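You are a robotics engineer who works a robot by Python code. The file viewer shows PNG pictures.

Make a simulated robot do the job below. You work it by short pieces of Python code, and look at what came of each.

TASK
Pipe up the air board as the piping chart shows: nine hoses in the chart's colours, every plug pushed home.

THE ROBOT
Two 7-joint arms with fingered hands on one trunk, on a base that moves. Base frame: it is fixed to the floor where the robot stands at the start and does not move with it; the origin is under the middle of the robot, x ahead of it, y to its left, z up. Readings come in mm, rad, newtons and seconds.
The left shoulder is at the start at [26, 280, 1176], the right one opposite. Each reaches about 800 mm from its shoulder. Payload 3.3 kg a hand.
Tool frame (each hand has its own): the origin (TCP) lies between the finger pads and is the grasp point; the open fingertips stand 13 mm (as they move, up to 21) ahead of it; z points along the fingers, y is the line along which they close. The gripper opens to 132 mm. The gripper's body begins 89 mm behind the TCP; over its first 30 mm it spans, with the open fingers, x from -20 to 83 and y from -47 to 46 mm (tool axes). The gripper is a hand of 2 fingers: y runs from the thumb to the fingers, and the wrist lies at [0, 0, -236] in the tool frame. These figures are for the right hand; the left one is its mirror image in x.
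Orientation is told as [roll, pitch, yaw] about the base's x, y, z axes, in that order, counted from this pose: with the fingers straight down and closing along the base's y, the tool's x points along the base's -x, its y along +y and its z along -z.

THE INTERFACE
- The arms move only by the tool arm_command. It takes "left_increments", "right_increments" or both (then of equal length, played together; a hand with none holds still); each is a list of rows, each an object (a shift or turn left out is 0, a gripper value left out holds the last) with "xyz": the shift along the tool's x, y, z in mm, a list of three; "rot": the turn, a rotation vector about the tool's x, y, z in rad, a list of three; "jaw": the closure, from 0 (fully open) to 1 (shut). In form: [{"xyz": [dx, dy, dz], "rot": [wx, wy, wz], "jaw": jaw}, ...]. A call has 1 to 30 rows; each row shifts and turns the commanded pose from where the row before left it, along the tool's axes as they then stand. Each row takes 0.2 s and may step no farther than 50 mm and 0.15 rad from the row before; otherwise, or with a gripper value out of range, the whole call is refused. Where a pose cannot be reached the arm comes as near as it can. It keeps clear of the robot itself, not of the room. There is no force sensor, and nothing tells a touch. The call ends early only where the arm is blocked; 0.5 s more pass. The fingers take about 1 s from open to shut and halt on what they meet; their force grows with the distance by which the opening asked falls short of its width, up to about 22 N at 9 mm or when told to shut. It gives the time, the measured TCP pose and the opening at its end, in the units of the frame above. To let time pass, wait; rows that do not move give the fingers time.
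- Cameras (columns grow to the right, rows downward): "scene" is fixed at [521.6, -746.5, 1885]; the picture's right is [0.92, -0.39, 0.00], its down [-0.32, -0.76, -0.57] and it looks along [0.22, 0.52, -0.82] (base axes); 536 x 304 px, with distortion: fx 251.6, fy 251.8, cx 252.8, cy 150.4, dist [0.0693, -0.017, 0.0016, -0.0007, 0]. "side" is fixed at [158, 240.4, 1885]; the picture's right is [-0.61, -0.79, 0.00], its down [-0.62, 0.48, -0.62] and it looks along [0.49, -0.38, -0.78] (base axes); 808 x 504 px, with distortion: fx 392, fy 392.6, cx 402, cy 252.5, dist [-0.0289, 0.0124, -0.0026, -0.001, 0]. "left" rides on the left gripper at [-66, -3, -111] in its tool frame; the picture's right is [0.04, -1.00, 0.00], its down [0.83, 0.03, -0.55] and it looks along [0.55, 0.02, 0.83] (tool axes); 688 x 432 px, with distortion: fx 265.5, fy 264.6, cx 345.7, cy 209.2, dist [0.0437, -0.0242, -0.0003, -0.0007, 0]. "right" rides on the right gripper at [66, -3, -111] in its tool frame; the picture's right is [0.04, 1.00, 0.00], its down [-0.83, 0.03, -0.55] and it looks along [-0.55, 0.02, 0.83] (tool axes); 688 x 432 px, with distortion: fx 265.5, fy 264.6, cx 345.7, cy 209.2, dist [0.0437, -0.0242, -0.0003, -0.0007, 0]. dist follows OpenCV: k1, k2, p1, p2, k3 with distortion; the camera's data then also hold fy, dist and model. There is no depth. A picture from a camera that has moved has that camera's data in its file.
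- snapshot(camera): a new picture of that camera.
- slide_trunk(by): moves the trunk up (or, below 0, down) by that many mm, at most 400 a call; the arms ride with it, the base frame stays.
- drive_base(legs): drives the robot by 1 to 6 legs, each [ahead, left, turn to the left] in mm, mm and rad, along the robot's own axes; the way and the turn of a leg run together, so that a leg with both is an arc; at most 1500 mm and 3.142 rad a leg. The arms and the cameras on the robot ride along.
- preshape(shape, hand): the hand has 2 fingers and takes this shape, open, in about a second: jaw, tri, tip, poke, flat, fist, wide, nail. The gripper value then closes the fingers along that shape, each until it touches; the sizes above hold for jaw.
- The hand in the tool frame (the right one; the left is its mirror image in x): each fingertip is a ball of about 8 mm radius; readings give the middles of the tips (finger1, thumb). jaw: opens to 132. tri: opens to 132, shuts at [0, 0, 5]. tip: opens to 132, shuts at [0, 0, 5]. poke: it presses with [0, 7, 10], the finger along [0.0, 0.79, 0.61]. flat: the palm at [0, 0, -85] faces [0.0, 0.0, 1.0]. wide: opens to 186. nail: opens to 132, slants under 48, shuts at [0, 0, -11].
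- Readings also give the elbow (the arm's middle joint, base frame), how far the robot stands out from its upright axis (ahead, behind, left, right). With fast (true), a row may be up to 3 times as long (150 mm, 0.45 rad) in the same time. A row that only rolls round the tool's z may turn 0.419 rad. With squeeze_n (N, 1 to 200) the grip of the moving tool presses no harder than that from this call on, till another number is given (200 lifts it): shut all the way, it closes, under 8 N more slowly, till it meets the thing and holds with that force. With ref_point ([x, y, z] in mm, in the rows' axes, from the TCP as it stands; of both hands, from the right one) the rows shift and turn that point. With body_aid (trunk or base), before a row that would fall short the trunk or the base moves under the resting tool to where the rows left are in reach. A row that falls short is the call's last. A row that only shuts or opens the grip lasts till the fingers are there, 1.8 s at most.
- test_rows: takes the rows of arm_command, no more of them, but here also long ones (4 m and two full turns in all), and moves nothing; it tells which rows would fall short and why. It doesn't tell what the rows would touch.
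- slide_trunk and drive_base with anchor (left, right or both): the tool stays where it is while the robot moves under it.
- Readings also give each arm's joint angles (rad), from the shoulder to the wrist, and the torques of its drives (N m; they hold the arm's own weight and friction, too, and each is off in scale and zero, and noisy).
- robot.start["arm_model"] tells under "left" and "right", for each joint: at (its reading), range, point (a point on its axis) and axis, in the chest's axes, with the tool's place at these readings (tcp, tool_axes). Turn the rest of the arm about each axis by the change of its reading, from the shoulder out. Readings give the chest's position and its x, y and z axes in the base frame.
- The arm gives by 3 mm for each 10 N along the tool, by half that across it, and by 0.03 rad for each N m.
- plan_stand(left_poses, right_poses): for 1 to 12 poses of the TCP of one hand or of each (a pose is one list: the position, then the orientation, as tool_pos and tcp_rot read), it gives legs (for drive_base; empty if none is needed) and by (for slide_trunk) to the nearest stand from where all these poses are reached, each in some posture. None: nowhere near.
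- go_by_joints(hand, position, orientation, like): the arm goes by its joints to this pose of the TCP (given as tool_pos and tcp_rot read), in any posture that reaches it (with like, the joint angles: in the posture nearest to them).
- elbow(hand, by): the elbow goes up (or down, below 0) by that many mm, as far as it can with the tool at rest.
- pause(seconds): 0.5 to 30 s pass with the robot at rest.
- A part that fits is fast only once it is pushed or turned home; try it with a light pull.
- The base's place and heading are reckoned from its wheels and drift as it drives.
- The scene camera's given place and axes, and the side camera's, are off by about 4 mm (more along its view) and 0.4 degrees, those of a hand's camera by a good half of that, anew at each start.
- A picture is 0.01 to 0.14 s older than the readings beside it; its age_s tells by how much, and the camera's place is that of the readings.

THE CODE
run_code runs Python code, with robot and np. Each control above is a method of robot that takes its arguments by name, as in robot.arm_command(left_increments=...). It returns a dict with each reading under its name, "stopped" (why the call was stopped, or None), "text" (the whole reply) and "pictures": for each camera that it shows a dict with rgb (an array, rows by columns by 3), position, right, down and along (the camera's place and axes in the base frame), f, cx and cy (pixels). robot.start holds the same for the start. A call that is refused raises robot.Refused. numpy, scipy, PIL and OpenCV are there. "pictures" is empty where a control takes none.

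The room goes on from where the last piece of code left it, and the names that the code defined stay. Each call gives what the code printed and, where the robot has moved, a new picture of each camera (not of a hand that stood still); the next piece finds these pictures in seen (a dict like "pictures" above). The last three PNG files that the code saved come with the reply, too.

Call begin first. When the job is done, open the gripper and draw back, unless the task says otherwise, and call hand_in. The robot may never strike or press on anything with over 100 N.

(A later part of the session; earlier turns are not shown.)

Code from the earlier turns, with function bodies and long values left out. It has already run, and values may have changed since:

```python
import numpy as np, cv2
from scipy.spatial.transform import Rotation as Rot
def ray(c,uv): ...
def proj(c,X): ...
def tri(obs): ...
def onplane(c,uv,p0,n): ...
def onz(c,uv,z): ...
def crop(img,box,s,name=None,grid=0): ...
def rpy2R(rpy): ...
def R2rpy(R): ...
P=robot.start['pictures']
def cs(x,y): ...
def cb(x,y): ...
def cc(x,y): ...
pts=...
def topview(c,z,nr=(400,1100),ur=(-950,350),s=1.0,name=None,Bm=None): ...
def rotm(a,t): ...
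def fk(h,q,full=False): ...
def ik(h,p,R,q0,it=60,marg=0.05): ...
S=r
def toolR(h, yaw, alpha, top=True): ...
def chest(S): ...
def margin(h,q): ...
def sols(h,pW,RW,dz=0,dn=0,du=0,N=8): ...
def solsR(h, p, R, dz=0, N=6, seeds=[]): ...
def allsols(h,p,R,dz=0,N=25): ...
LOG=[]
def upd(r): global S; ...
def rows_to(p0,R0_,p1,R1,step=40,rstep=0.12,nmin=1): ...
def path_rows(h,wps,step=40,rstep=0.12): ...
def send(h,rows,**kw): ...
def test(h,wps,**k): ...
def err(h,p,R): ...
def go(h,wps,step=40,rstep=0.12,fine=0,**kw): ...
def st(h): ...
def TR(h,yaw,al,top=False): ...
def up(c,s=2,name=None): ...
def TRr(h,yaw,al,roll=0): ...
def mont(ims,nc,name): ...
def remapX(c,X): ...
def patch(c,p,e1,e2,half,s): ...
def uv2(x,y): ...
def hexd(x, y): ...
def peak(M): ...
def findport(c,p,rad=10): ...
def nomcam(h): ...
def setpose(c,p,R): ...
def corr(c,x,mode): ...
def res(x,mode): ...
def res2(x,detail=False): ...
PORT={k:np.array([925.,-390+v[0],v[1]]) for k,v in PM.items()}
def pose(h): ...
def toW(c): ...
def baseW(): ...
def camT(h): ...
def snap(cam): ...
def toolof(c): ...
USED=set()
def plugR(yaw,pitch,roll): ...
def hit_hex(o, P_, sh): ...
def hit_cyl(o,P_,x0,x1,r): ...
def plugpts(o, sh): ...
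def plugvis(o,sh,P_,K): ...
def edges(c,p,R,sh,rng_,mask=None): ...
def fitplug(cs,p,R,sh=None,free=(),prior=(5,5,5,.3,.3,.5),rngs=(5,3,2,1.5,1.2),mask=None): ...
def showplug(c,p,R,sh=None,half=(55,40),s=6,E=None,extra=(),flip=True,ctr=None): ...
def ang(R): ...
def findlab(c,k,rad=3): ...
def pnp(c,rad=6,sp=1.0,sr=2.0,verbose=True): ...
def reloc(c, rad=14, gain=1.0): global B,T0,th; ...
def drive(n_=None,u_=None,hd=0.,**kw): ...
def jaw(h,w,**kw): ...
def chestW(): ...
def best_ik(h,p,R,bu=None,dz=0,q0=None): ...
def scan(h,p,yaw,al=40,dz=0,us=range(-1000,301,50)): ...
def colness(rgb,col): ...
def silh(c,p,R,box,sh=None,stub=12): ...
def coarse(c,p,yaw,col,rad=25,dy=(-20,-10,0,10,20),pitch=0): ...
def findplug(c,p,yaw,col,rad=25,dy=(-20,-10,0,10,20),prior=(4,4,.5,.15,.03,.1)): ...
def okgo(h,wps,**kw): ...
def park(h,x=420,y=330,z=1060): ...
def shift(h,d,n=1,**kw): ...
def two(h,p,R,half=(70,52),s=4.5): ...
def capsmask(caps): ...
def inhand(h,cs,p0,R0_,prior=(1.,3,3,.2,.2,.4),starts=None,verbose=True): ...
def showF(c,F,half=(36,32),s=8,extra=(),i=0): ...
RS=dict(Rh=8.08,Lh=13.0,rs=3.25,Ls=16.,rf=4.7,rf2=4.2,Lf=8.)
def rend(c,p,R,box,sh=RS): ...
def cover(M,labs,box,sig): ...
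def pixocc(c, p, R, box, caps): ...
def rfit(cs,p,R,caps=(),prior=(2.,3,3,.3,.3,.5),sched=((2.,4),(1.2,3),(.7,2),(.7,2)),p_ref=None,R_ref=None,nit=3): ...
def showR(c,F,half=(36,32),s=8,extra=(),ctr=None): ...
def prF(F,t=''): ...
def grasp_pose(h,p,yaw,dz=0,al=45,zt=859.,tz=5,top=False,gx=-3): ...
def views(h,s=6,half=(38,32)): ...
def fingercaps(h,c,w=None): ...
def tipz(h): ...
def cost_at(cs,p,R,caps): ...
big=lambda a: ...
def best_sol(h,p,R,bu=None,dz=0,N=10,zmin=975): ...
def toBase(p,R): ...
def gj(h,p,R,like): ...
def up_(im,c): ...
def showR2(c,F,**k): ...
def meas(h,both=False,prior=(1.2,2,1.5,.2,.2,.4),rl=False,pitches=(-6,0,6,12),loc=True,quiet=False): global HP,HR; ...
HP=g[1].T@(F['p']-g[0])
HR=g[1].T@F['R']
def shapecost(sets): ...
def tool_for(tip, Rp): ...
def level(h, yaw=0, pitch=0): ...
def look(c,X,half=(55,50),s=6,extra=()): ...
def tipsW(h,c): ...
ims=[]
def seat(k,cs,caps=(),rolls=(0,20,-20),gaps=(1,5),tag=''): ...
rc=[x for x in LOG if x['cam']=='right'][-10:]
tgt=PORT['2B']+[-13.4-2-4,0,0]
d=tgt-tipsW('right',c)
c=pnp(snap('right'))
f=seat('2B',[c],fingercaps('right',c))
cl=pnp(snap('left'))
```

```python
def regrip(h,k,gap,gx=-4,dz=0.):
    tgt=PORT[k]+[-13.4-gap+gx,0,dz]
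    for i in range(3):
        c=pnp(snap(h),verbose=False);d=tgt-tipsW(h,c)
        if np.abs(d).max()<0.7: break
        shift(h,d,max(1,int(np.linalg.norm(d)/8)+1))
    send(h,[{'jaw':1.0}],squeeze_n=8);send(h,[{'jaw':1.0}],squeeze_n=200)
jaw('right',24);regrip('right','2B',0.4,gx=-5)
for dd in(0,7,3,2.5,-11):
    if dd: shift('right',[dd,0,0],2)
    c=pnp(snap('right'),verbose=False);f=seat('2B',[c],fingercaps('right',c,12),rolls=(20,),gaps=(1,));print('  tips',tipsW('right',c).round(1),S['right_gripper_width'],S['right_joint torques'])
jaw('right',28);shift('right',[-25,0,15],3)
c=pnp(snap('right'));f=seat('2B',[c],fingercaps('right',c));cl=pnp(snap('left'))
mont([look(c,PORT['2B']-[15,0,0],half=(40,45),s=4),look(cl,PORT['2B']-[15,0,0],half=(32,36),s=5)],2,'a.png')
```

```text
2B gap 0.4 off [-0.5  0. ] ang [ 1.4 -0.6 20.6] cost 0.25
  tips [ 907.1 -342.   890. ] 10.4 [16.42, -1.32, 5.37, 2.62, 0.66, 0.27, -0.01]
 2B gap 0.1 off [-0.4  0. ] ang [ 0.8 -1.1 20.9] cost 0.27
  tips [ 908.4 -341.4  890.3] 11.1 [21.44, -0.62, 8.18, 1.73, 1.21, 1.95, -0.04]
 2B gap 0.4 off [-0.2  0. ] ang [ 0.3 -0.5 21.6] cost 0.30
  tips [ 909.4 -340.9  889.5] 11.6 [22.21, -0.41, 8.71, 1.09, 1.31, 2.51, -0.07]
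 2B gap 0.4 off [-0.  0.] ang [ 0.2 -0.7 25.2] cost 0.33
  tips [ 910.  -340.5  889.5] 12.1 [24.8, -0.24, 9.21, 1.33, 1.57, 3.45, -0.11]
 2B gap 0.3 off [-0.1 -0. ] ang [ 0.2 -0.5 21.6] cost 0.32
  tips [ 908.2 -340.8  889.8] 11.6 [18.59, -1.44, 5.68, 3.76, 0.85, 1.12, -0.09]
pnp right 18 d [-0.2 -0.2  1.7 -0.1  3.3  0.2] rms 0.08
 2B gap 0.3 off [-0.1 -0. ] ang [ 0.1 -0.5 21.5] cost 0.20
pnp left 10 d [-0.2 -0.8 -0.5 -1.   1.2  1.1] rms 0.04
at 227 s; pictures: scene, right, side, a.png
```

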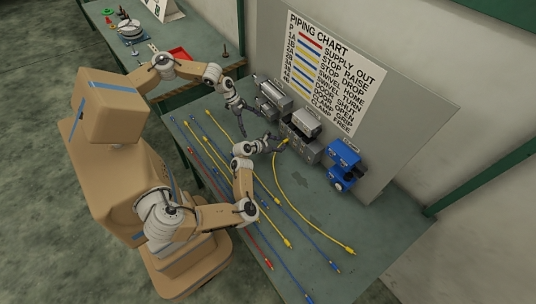

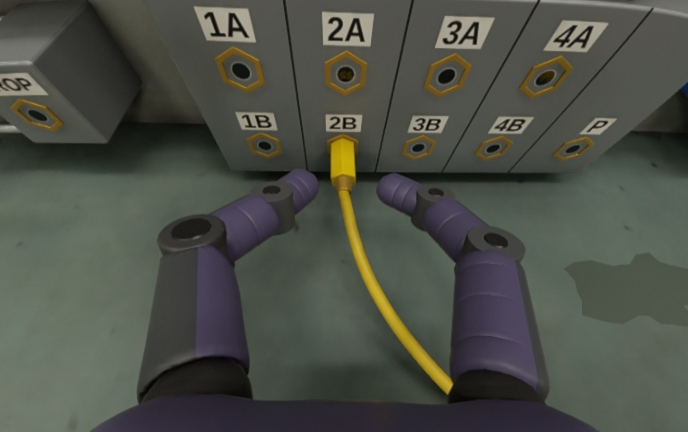

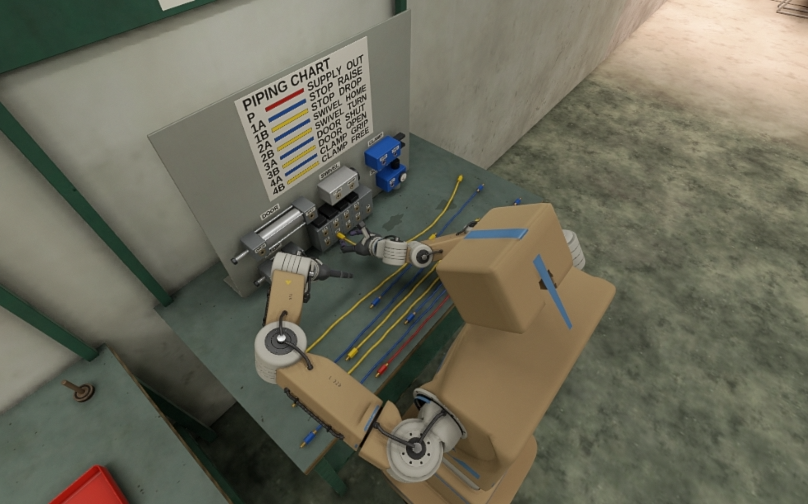

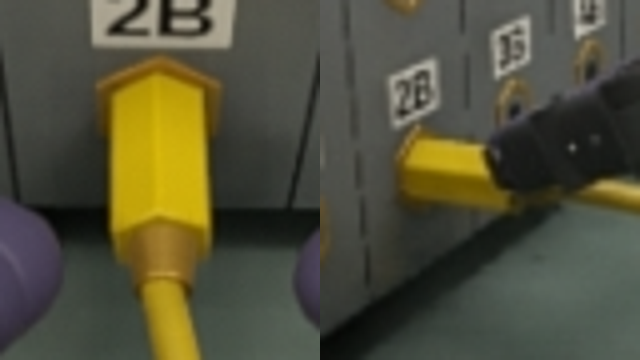

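```python
USED.add('2B');park('left',470,300,1040)
jaw('right',22);shift('right',[-20,0,25],2)
ims=[]
for al in(67,50):
    g=grasp_pose('right',(850,-255),15,0,al,zt=865,top=True,gx=0)
    okgo('right',[(g[0]+[0,0,40],g[1]),g],step=20);print('alpha',al)
    for i in range(8):
        c=pnp(snap('right'),verbose=False);tp,tR=toolof(c)
        print('  cmd %.1f'%(-1.5*i),'tips z %.1f'%tipsW('right',c)[2],'alpha %.1f'%np.degrees(np.arccos(-tR[2,2])),c['np'],np.array(S['right_joint torques'])[[0,3,5]])
        if i<7: shift('right',[0,0,-1.5])
    cl=snap('left');ims.append(look(cl,tipsW('right',c)+[-40,0,20],half=(80,50),s=4))
    shift('right',[0,0,30],2)
mont(ims,2,'a.png')
```

```text
alpha 67
  cmd -0.0 tips z 862.7 alpha 66.8 4 [14.86  2.96  0.44]
  cmd -1.5 tips z 861.6 alpha 66.7 4 [14.23  3.    0.63]
  cmd -3.0 tips z 860.1 alpha 66.7 4 [13.51  3.76  0.56]
  cmd -4.5 tips z 858.6 alpha 66.7 4 [13.33  3.    0.4 ]
  cmd -6.0 tips z 858.3 alpha 66.8 4 [12.52  1.99 -0.01]
  cmd -7.5 tips z 858.2 alpha 67.0 4 [10.36  2.02 -0.36]
  cmd -9.0 tips z 858.3 alpha 67.0 4 [ 9.78  0.73 -0.64]
  cmd -10.5 tips z 858.1 alpha 67.3 4 [ 7.46 -0.06 -1.47]
alpha 50
  cmd -0.0 tips z 864.9 alpha 49.9 2 [14.8   4.17  0.48]
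  cmd -1.5 tips z 863.5 alpha 49.8 2 [15.09  4.26  0.53]
  cmd -3.0 tips z 862.5 alpha 49.8 2 [15.63  3.8   0.51]
  cmd -4.5 tips z 860.7 alpha 49.9 2 [15.04  4.12  0.51]
  cmd -6.0 tips z 859.7 alpha 49.9 2 [14.01  3.82  0.34]
  cmd -7.5 tips z 859.7 alpha 50.0 2 [12.55  2.92  0.13]
  cmd -9.0 tips z 859.7 alpha 50.2 2 [10.81  2.11 -0.35]
  cmd -10.5 tips z 859.5 alpha 50.3 2 [ 8.36  0.54 -0.47]
at 245 s; pictures: scene, right, left, side, a.png
```

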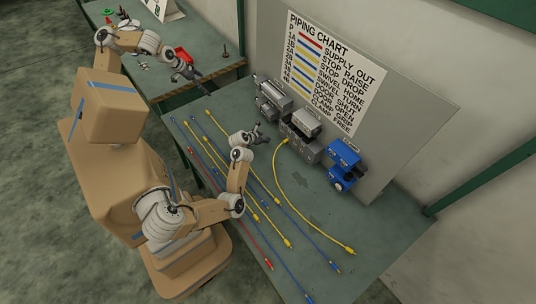

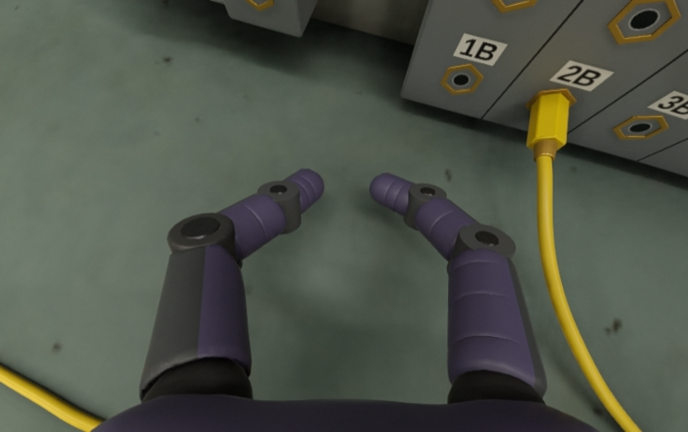

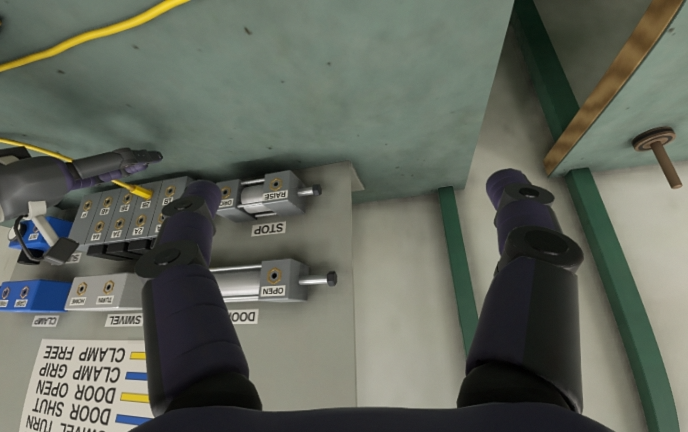

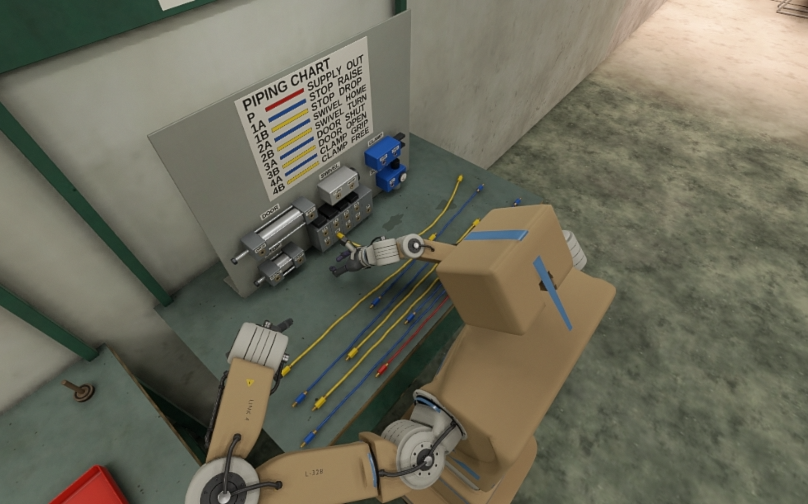

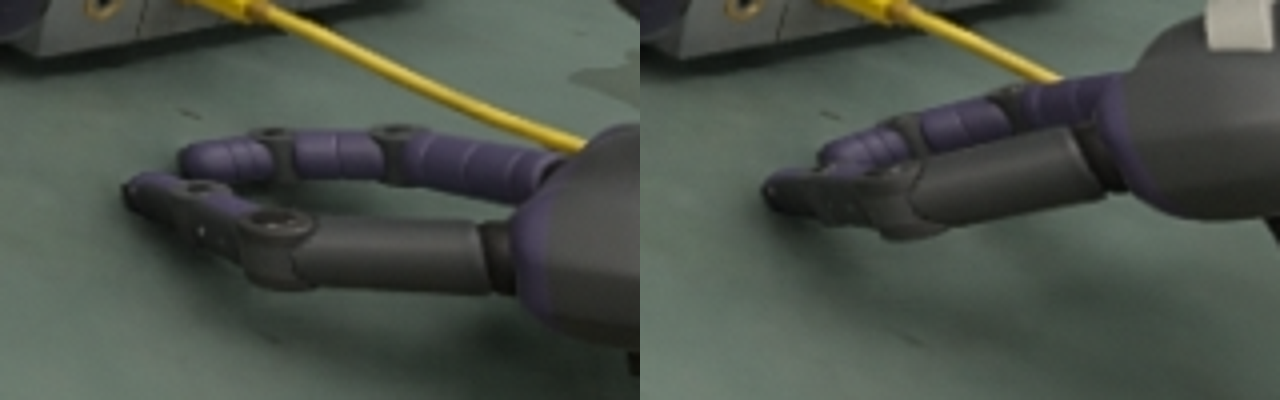

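```python
def park(h,x=500,y=330,z=1010):
    b=baseW();sg=1 if h=='left' else -1
    r=okgo(h,[((b[0]+x,b[1]+sg*y,z),TR(h,-15*sg,62,True))]);st(h);return r
shift('right',[-30,0,60],2);park('right')
drive(252,-660)
b=baseW();pp,RR=(b[0]+520,b[1]+200,1000),TR('left',-40,60,True)
o=[s for s in best_sol('left',pp,RR) if s[0][6]>0];print(o[:2])
gj('left',pp,RR,o[0][0]);jaw('left',30)
cl=reloc(snap('left'));print(baseW())
def fixedW(cam):
    r=robot.snapshot(camera=cam);c=dict(r['pictures'][cam]);c['position']=Bt.T@(np.array(c['position'])-Tt)
    for k in ('right','down','along'): c[k]=Bt.T@np.array(c[k])
    return c
Bt=Rot.from_euler('z',0.2245).as_matrix();Tt=np.zeros(3)
def tv(name='a.png',cams=('scene','side'),nr=(470,960),ur=(-1000,230),s=1.1):
    ims=[topview(fixedW(k),856,nr,ur,s,Bm=np.eye(3)) for k in cams];mont(ims,1,name)
for k in('scene','side'):
    c=toW(P[k]);
    c=fixedW(k)
    print(k,[ (kk,(onplane(c,uv,[925,0,0],[1,0,0])-PORT[kk]).round(0)) for kk,uv in (('P',pts['P'][0 if k=='side' else 1]),('OUT',pts['OUT'][0 if k=='side' else 1]))])
tv()
```

```text
right p [ 753.8 -551.4 1011.7] yaw 14.5 alpha 62.2 roll 0.3 w 20.7 q [ 0.6  -0.12  0.32  2.26  0.84 -1.93  0.28] elb [ 463. -462.  924.]
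base [ 247.74 -665.65   -0.  ]
[]
Traceback (most recent call last):
  File "code54", line 9, in <module>
    gj('left',pp,RR,o[0][0]);jaw('left',30)
                    ~^^^
IndexError: list index out of range
at 252 s; pictures: scene, right, left, side
```

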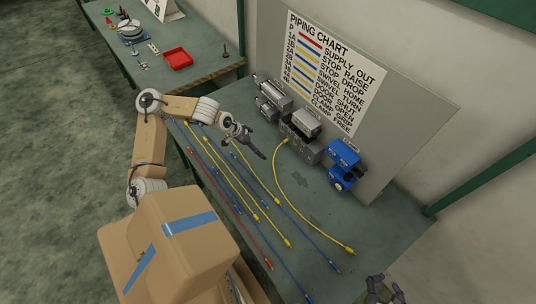

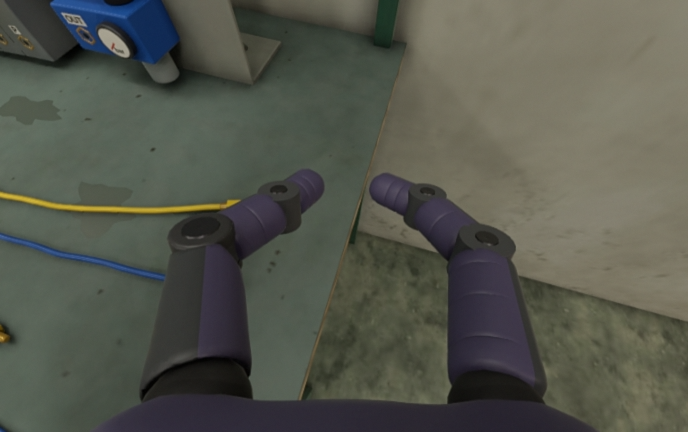

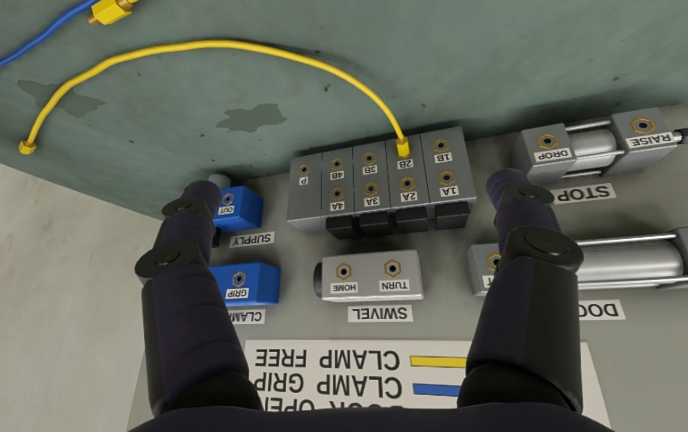

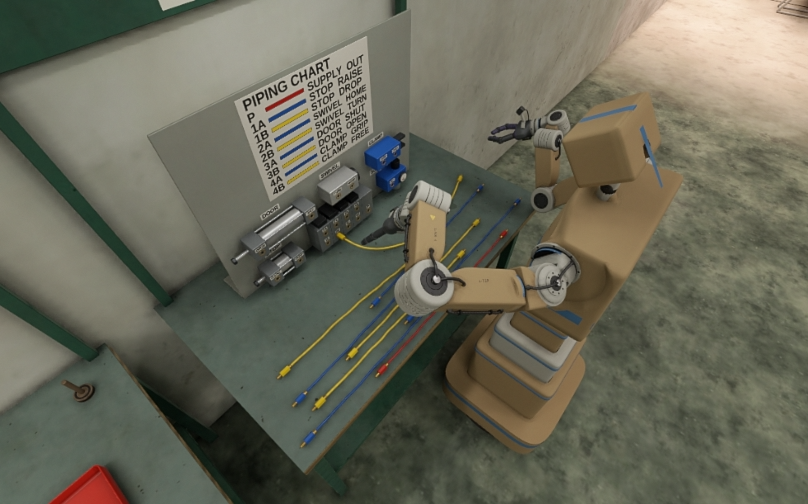

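```python
upd(robot.slide_trunk(by=30))
def park(h,x=560,y=300,z=1090):
    b=baseW();sg=1 if h=='left' else -1
    r=okgo(h,[((b[0]+x,b[1]+sg*y,z),TR(h,-20*sg,70,True))]);st(h);return r
park('right');print(S['chest position'])
b=baseW()
for pp,yw in(((b[0]+520,b[1]+130,1000),-55),((b[0]+500,b[1]+150,990),-65)):
    RR=TR('left',yw,60,True);o=[s for s in best_sol('left',pp,RR) if s[0][6]>0];print(o[:2])
    if o: break
gj('left',pp,RR,o[0][0]);jaw('left',30)
cl=reloc(snap('left'));print(baseW())
def fixedW(cam):
    r=robot.snapshot(camera=cam);c=dict(r['pictures'][cam]);c['position']=Bt.T@(np.array(c['position'])-Tt)
    for k in ('right','down','along'): c[k]=Bt.T@np.array(c[k])
    return c
Bt=Rot.from_euler('z',0.2245).as_matrix();Tt=np.zeros(3)
def tv(name='a.png',cams=('scene','side'),nr=(470,960),ur=(-1000,230),s=1.1):
    ims=[topview(fixedW(k),856,nr,ur,s,Bm=np.eye(3)) for k in cams];mont(ims,1,name)
tv()
```

```text
right p [ 808.9 -965.6 1090.9] yaw 20.0 alpha 70.1 roll 0.0 w 20.7 q [ 0.85 -0.28  0.43  2.03  0.94 -1.84  0.01] elb [ 504. -867. 1011.]
[400.9, -579.9, 1184.5]
[(array([ 1.19,  0.86, -1.08,  1.82, -0.75, -0.08,  2.94]), array([ 473.84, -182.36, 1113.8 ])), (array([ 0.81,  0.47, -0.23,  1.73, -1.39, -0.35,  2.68]), array([ 481.29, -260.99, 1017.77]))]
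left p [ 767.  -535.3  998.7] yaw -55.0 alpha 59.9 roll -0.1 w 131.9 q [ 1.18  0.86 -1.05  1.84 -0.77 -0.09  2.94] elb [ 478. -171. 1110.]
pnp left 12 d [ 1.4  3.6  0.7 -0.1  2.8 -1. ] rms 0.03
[ 248.68 -661.23   -0.  ]
at 259 s; pictures: scene, right, left, side, a.png
```

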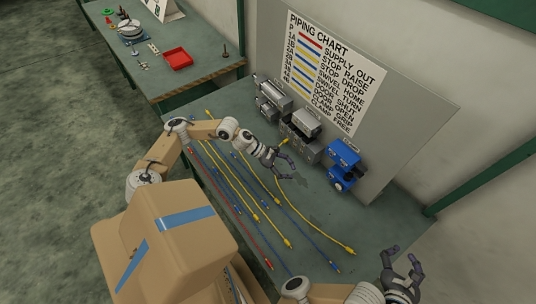

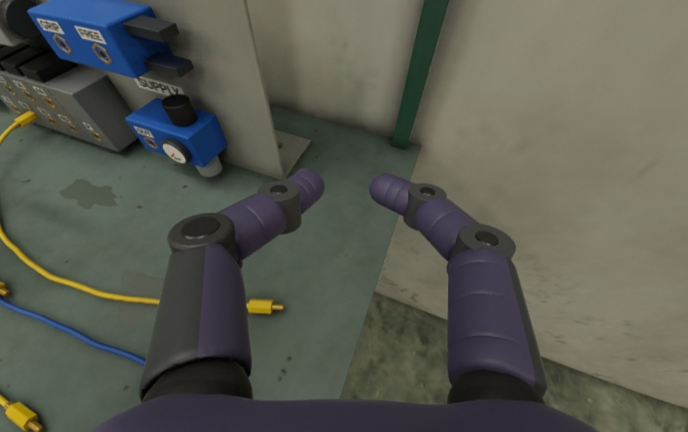

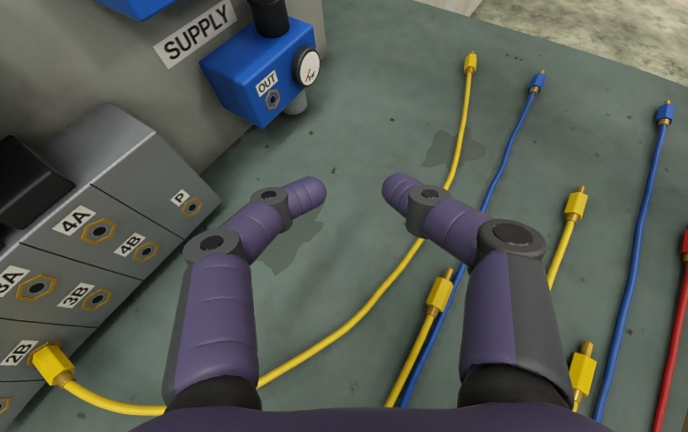

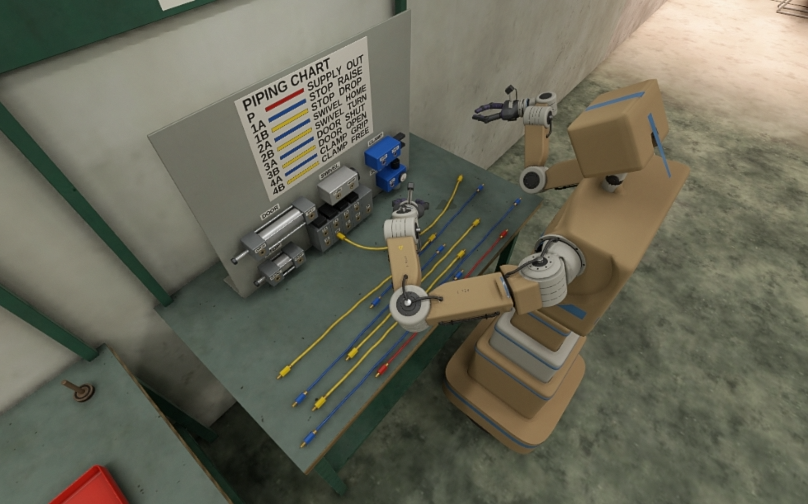

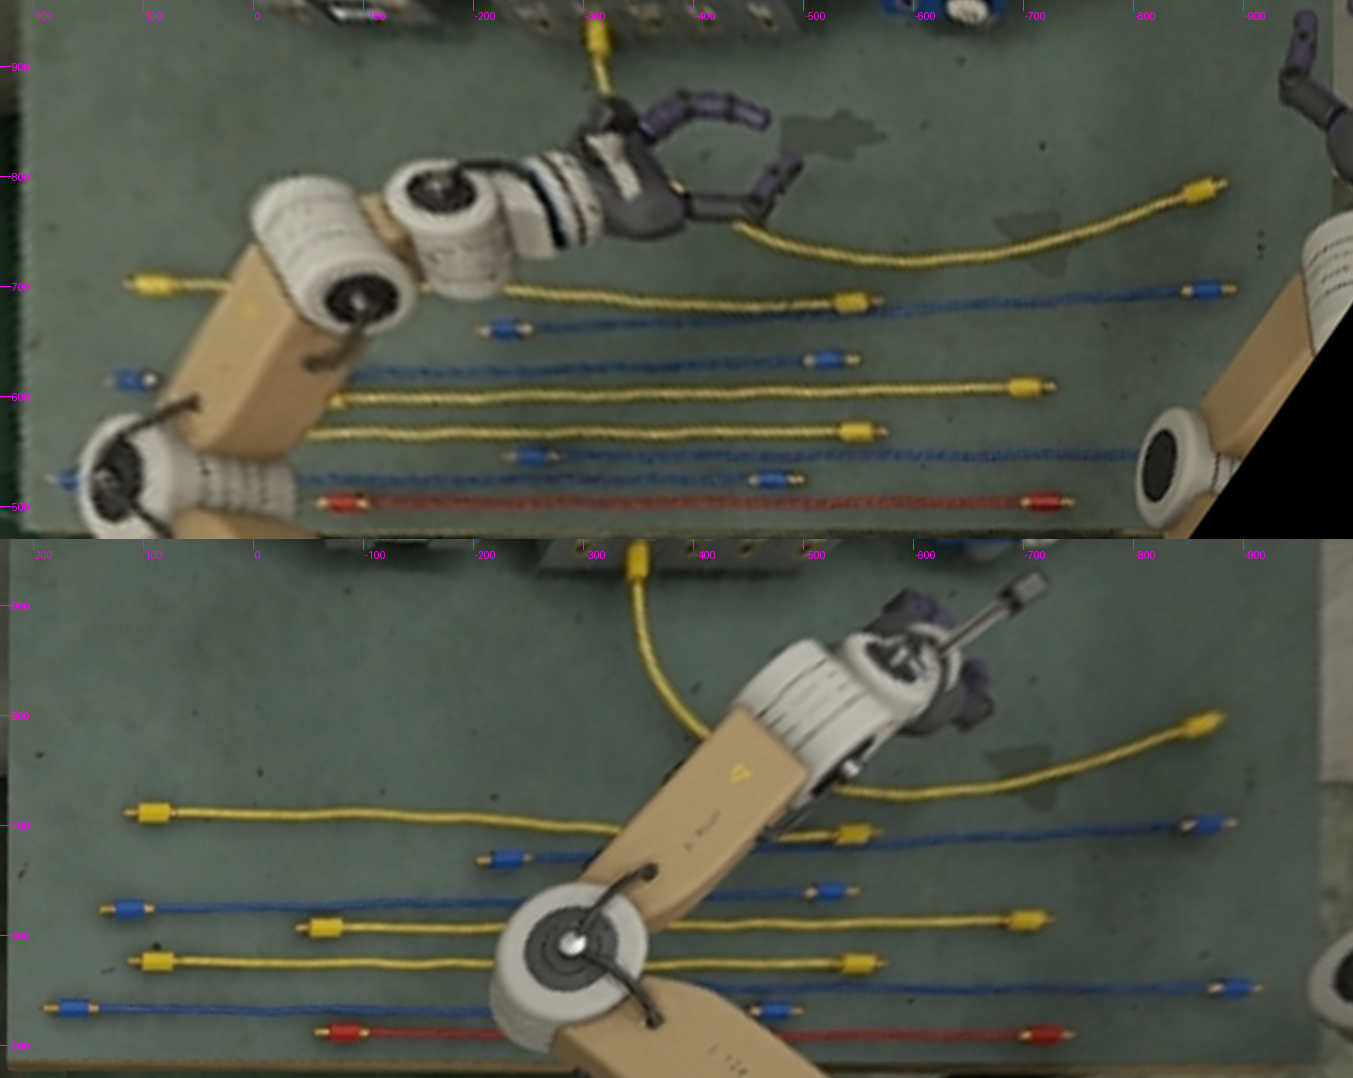

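```python
lib10=r'''
ALT=67.
def dirv(yaw): return np.array([np.cos(np.radians(yaw)),np.sin(np.radians(yaw)),0])
def tipspose(h,xy,z,yaw,al=None): return grasp_pose(h,xy,yaw,0,ALT if al is None else al,zt=z,top=True,gx=0,tz=4.8)
def sweep(h,a,b,yaw,al=55,z=859.5,w=0):
    jaw(h,w,squeeze_n=5);A=tipspose(h,a,z,yaw,al);Bp=tipspose(h,b,z,yaw,al)
    okgo(h,[(A[0]+[0,0,45],A[1])],fine=1);okgo(h,[(A[0],A[1],12),(Bp[0],Bp[1],8),(Bp[0]+[0,0,45],Bp[1],20)])
def hover(h,xy,yaw,col,w=25,dz=38,rad=30,dy=(-20,-10,0,10,20),via=None):
    global FP
    g=grasp_pose(h,xy,yaw,dz,ALT,top=True);okgo(h,([] if via is None else via)+[g]);jaw(h,w)
    c=snap(h);FP=findplug(c,(xy[0],xy[1],857),yaw,col,rad=rad,dy=dy,prior=(4,4,.03,.15,.01,.1));st(h)
    return showplug(c,FP['p'],FP['R'],half=(110,80),s=3,flip=False)
def pick(h,col,gx=-2,over=2.5,lift=22):
    global FP,HP,HR
    yw=ang(FP['R'])[0];g=grasp_pose(h,FP['p'],yw,0,ALT,zt=869,top=True,gx=gx);okgo(h,[g],step=15)
    c=snap(h);FP=findplug(c,FP['p'],yw,col,rad=8,dy=(-4,0,4),prior=(4,4,.03,.15,.01,.1))
    tgt=FP['p']+dirv(yw)*gx;tgt[2]=858.3-over;d=tgt-tipsW(h,c)-[0,0,.6];t0=np.array(S[h+'_joint torques'])
    R=pose(h)[1];send(h,[{'xyz':list(map(float,R.T@v))} for v in([d[0],d[1],d[2]*.25],[0,0,d[2]*.4],[0,0,d[2]*.35])])
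    c=snap(h);tp,tR=toolof(c);print('down: tips',tipsW(h,c).round(1),'dtorque',(np.array(S[h+'_joint torques'])-t0)[[0,3,5]])
    send(h,[{'jaw':1.0}],squeeze_n=8);w1=S[h+'_gripper_width']
    send(h,[{'jaw':1.0}],squeeze_n=SQ);print('w',w1,S[h+'_gripper_width'])
    HP=tR.T@(FP['p']-tp);HR=tR.T@FP['R'];shift(h,[0,0,lift+over],3)
    G=meas(h,pitches=(0,5),loc=False,prior=(1.5,2,1.5,.2,.2,.5));return G,showR2(G['cs'][0],G,s=5,half=(36,48))
SQ=200
'''
open('lib10.py','w').write(lib10);exec(lib10)
sweep('left',(709,-665),(668,-665),-90)
hover('left',(690,-548),-90,'y').save('a.png')
```

```text
plug sc 0.93 [ 690.8 -554.6  857. ] [-86.9  -0.2  -0.9] med 0.19 inl 67/89
left p [ 690.6 -540.   899.9] yaw -90.1 alpha 67.0 roll 0.2 w 24.8 q [ 1.08  0.75 -1.23  1.36 -0.84  0.66  2.2 ] elb [ 483. -192. 1079.]
at 270 s; pictures: scene, left, side, a.png
```

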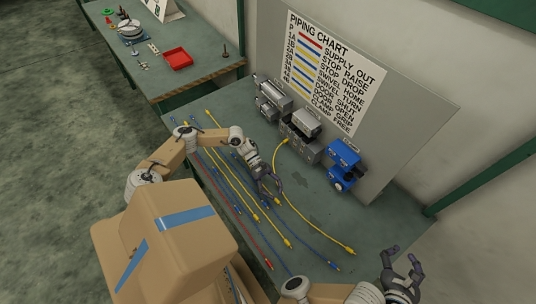

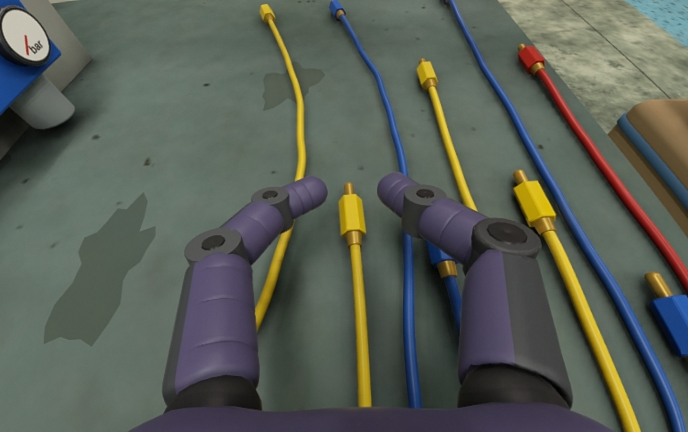

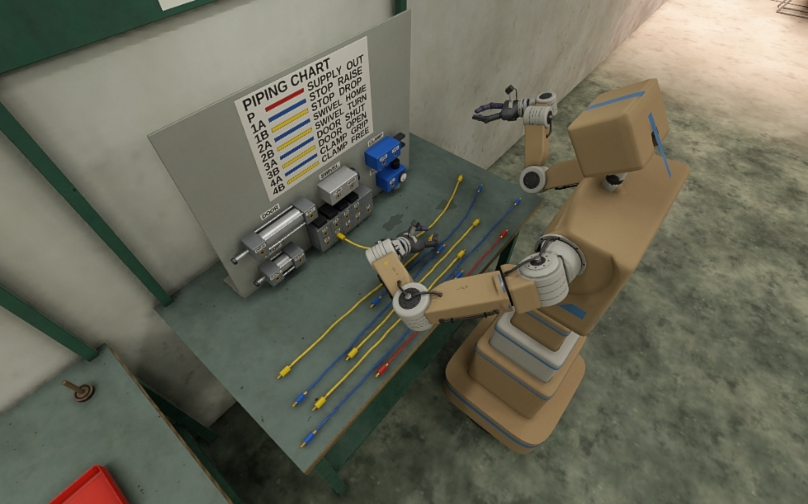

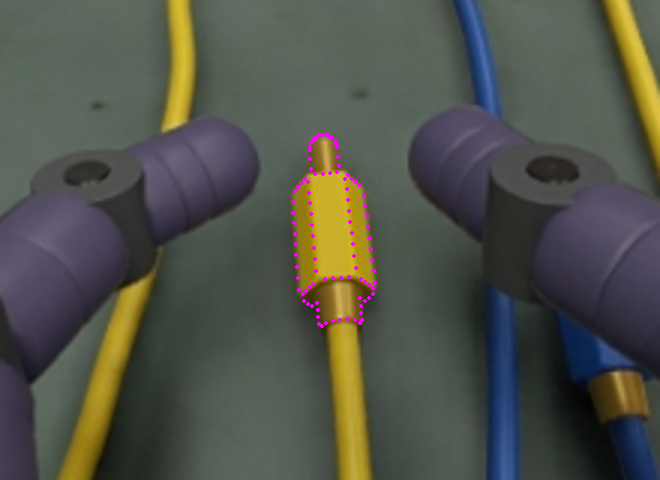

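```python
G,im=pick('left','y');ims=[im]
upd(robot.pause(seconds=4));G=meas('left',pitches=(0,),loc=False);ims.append(showR2(G['cs'][0],G,s=5,half=(36,48)))
mont(ims,2,'a.png')
```

```text
plug sc 0.94 [ 691.7 -554.4  857. ] [-86.9   0.   -1.3] med 0.24 inl 70/95
down: tips [ 691.8 -553.3  858. ] dtorque [-1.3  -1.1  -1.09]
w 12.9 10.8
[0] tip [ 690.9 -582.2  877.5] ang [-88.4   1.5   0.4] cost 0.23 grip [-0.2  1.5  3. ] w 10.7
[0] tip [ 690.8 -581.5  878.3] ang [-88.3   1.1   0.5] cost 0.26 grip [0.5 1.5 2. ] w 10.7
at 278 s; pictures: scene, left, side, a.png
```

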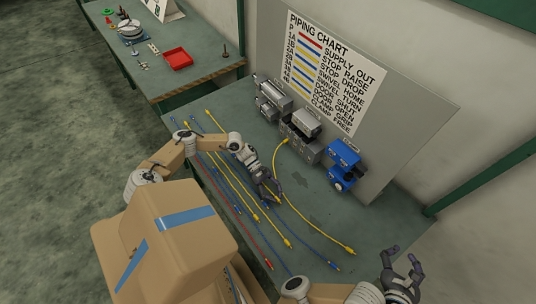

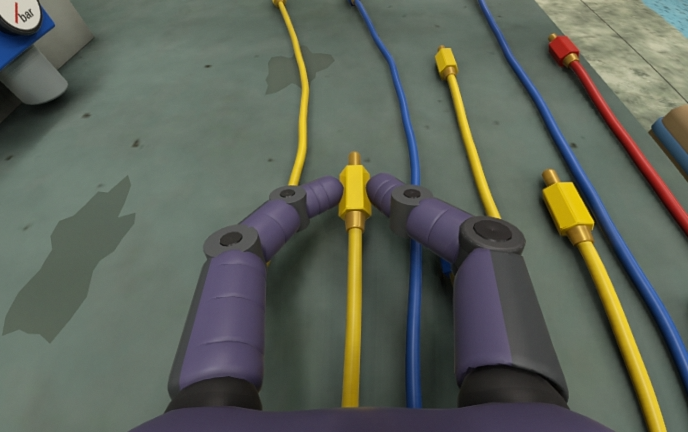

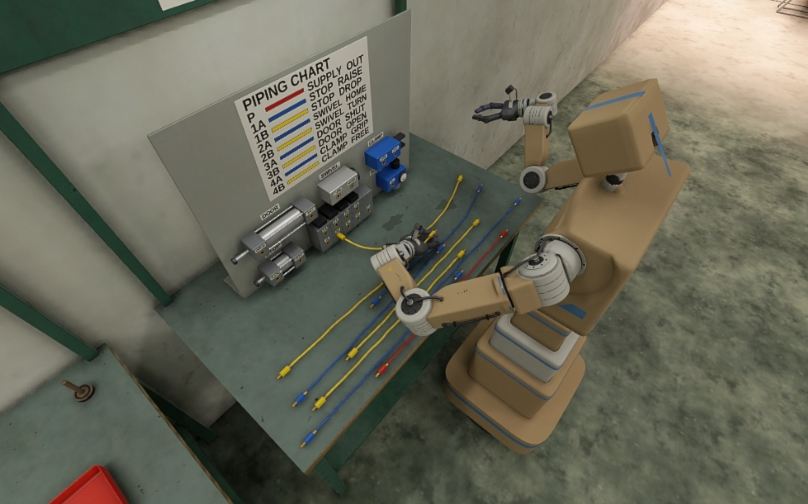

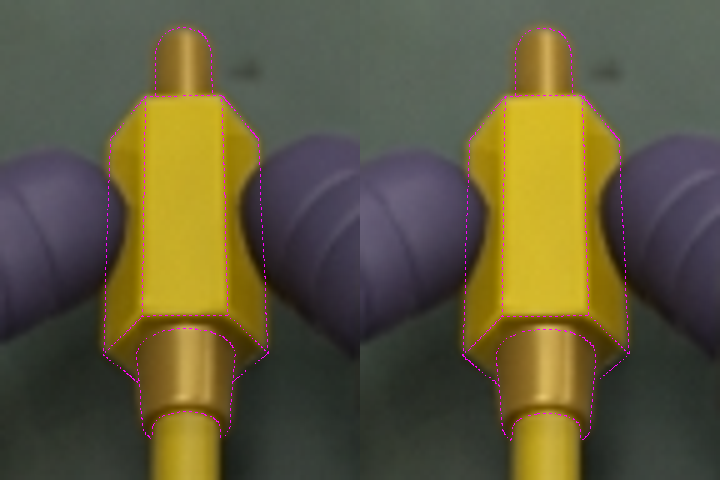

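```python
lib11=r'''
def level(h,yaw=0,pitch=0,hroll=0):
    best=None
    for ro in np.radians(np.arange(-180,180,.5)):
        Rp=plugR(np.radians(yaw),np.radians(pitch),ro);R=Rp@HR.T
        sc=abs(R[2,1]-np.sin(np.radians(hroll)))+(0 if (R[2,0]>0)==(h=='right') else 9)
        if best is None or sc<best[0]: best=(sc,Rp)
    return best[1]
def carry(h,wps,step=18,rstep=.1):
    W=[tool_for(np.array(w[:3],float)+29*dirv(w[3]),level(h,w[3],w[4] if len(w)>4 else 0)) for w in wps]
    r=okgo(h,W,step=step,rstep=rstep);st(h);return r
def delta(h,G,tip,Rp,step=8):
    # move by the difference between the seen and the wanted plug pose
    p1,R1=tool_for(tip,Rp);return send(h,rows_to(G['tp'],G['tR'],p1,R1,step,.06))
def align(h,k,dist=8,n=3,pitch=0,first=True):
    for i in range(n+1):
        G=meas(h,rl=(i==0 and first),pitches=(-5,0,5,10) if i==0 else (0,3));e=PORT[k]-[dist,0,0]-G['tip'];a=ang(G['R'])
        if (i>0 and np.abs(e[1:]).max()<.55 and abs(e[0])<1.5 and abs(a[0])<1.5 and abs(a[1]-pitch)<2.5) or i==n: break
        Rp=Rot.from_rotvec(np.cross(G['R'][:,0],plugR(0,np.radians(pitch),0)[:,0])).as_matrix()@G['R']
        if abs(a[0])<1 and abs(a[1]-pitch)<1.5: Rp=G['R']
        delta(h,G,PORT[k]-[dist,0,0],Rp)
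    return G
def check(h,k,rolls=(0,20,-20),gaps=(1,5)):
    c=pnp(snap(h),verbose=False);f=seat(k,[c],fingercaps(h,c),rolls=rolls,gaps=gaps,tag='[%d]'%c['np']);t=tipsW(h,c)-PORT[k]
    print('    tips-port',t.round(1),'w',S[h+'_gripper_width']);f['c']=c;f['t']=t;return f
def enter(h,k,G,depth=10.):
    e=PORT[k]-G['tip'];R=pose(h)[1];L=e[0]+depth;N=int(np.ceil(L/4))
    rows=[{'xyz':list(map(float,R.T@np.array([L/N,e[1]*(i==0),e[2]*(i==0)])))} for i in range(N)];send(h,rows)
    return check(h,k,rolls=(ang(G['R'])[2],),gaps=(5.5,9))
def push(h,k,f,over=9.):
    L=f['gap']+over;shift(h,[L,0,0],int(L/3)+1);f=check(h,k,rolls=(ang(f['R'])[2],),gaps=(.5,3));shift(h,[-(over-2.5),0,0],2);return f
def release(h,k,w=25,back=(-28,0,16)):
    jaw(h,w);shift(h,back,3);f=check(h,k);return f
def pic(f,k,s=4): return look(f['c'],PORT[k]-[15,0,0],half=(44,48),s=s)
'''
open('lib11.py','w').write(lib11);exec(lib11)
carry('left',[(700,-545,910,-85),(745,-495,915,-58),(805,-425,910,-25),(860,-390,893,0)])
G=align('left','3B');showR2(G['cs'][0],G,s=5,half=(55,55),extra=[PORT['3B']],ctr=G['tip']).save('a.png')
```

```text
left p [ 855.4 -389.9  896.2] yaw 1.3 alpha 65.7 roll 0.0 w 10.3 q [ 0.68  0.69 -0.99  1.72  0.17 -0.92  2.58] elb [ 436. -208. 1007.]
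pnp left 13 d [ 0.4  0.4  1.  -1.1  4.2  0.8] rms 0.08
[13] tip [ 890.8 -389.7  891.9] ang [-1.4  4.8 -0.1] cost 0.26 grip [-0.5  1.2  5.5] w 10.3
[13] tip [ 913.1 -391.5  879.1] ang [  0.1 -16.6 -18.4] cost 0.25 grip [-2.2 -0.4  8.8] w 7.8
[17] tip [ 915.7 -390.7  891.9] ang [ -5.1  -1.1 -25.1] cost 0.17 grip [ 0.2 -1.2  5.5] w 0.1
[18] tip [ 916.5 -390.9  891.2] ang [ -1.2   1.5 -27.3] cost 0.21 grip [ 0.6 -0.9  5.1] w 0.1
at 287 s; pictures: scene, left, side, a.png
```

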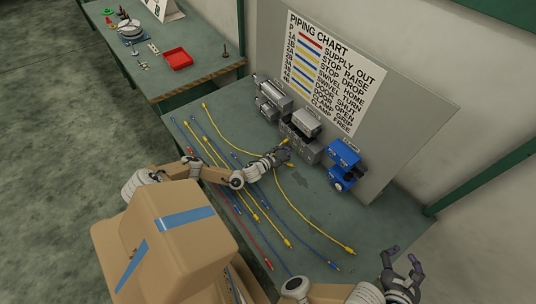

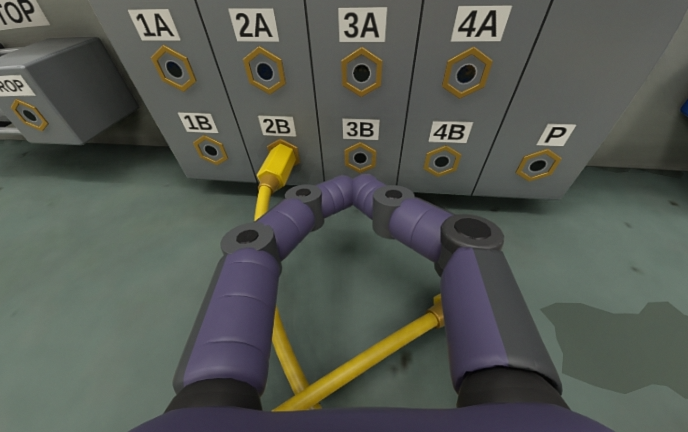

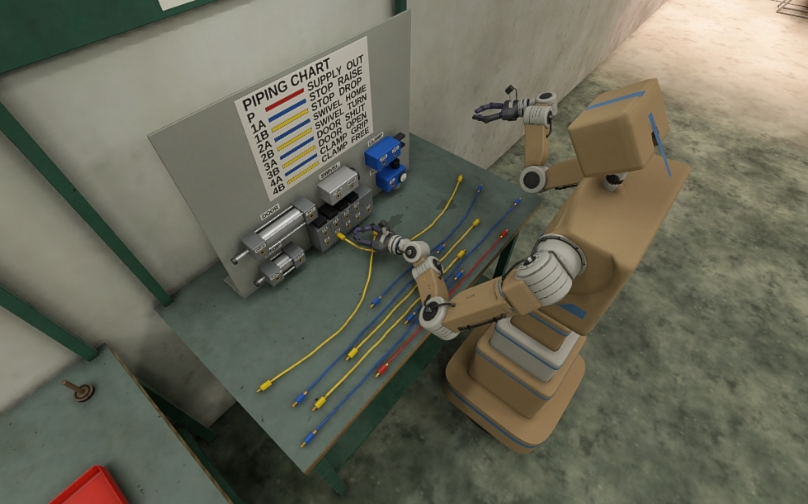

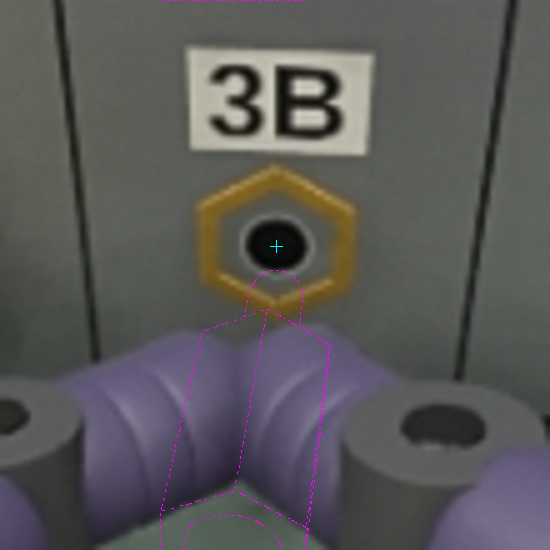

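```python
shift('left',[-20,0,50],2)
okgo('left',[tipspose('left',(815,-420),915,-50)]);jaw('left',25)
c=snap('left');c=reloc(c);topview(c,857,(740,920),(-540,-330),3,'b.png',Bm=np.eye(3))
```

```text
pnp left 13 d [ 0.1  0.8  0.3 -0.6  4.9 -0.5] rms 0.04
at 291 s; pictures: scene, left, side, b.png
```

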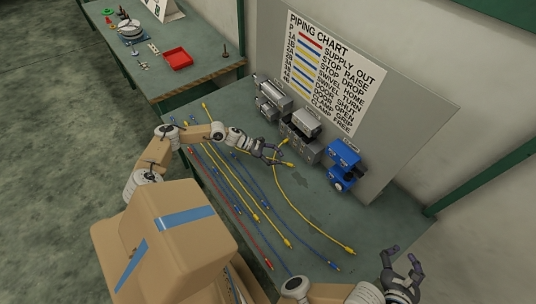

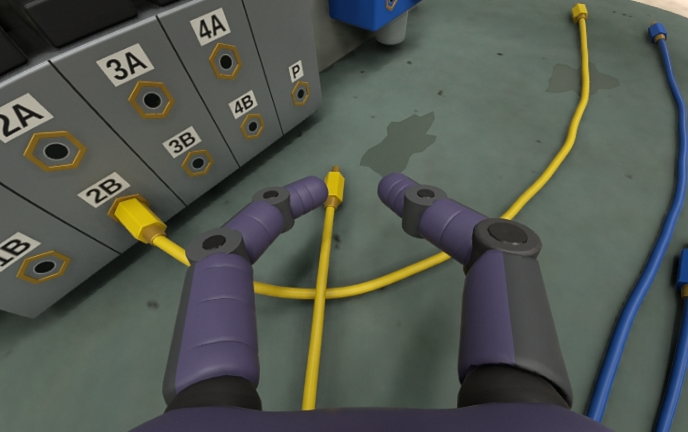

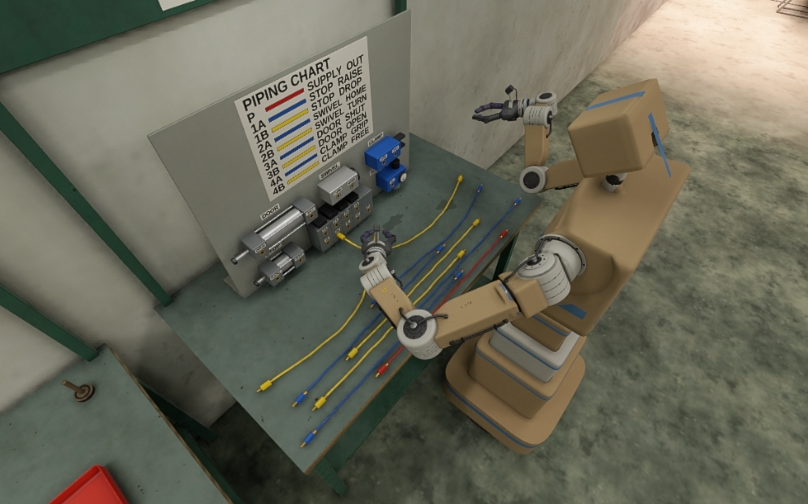

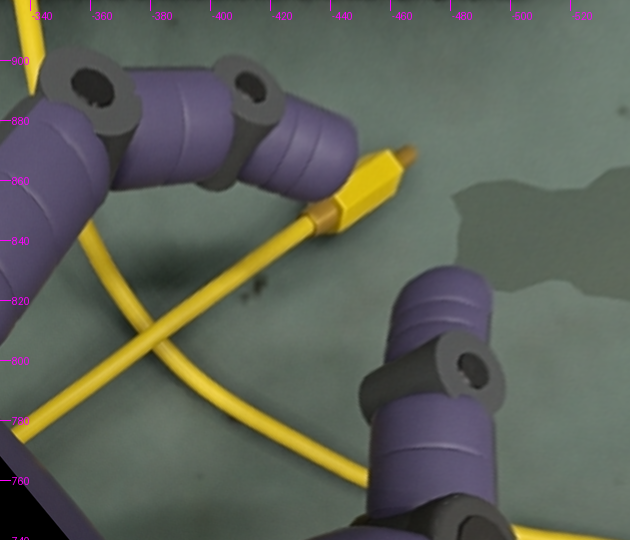

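```python
def ontable(h,col,p,yaw,verbose=True):
    c=snap(h);sc,p1,y1=coarse(c,p,yaw,col,25);sc,p1,y1=coarse(c,p1,y1,col,5,(-6,-3,0,3,6));caps=fingercaps(h,c)
    L=[rfit([c],p1,plugR(np.radians(y1),0,np.radians(ro)),caps,prior=(4,4,.6,.15,.06,.3),sched=((1.6,4),(1.,3),(.7,2)),nit=2) for ro in(0,20,-20)]
    F=min(L,key=lambda f:f['cost']);F=rfit([c],F['p'],F['R'],caps,prior=(4,4,.6,.15,.06,.3),sched=((1.,3),(.7,2)),p_ref=p1);F['c']=c
    if verbose: print('on table sc %.2f'%sc,F['p'].round(1),ang(F['R']).round(1),'cost %.2f'%F['cost'])
    return F
g=grasp_pose('left',(853,-447),-55,25,ALT,top=True);okgo('left',[g])
FP=ontable('left','y',(853,-447,857),-55);showR2(FP['c'],FP,s=6,half=(50,50)).save('a.png')
```

```text
on table sc 0.92 [ 855.1 -446.3  858. ] [-53.5  -8.9  -1.1] cost 0.19
at 292 s; pictures: scene, left, side, a.png
```

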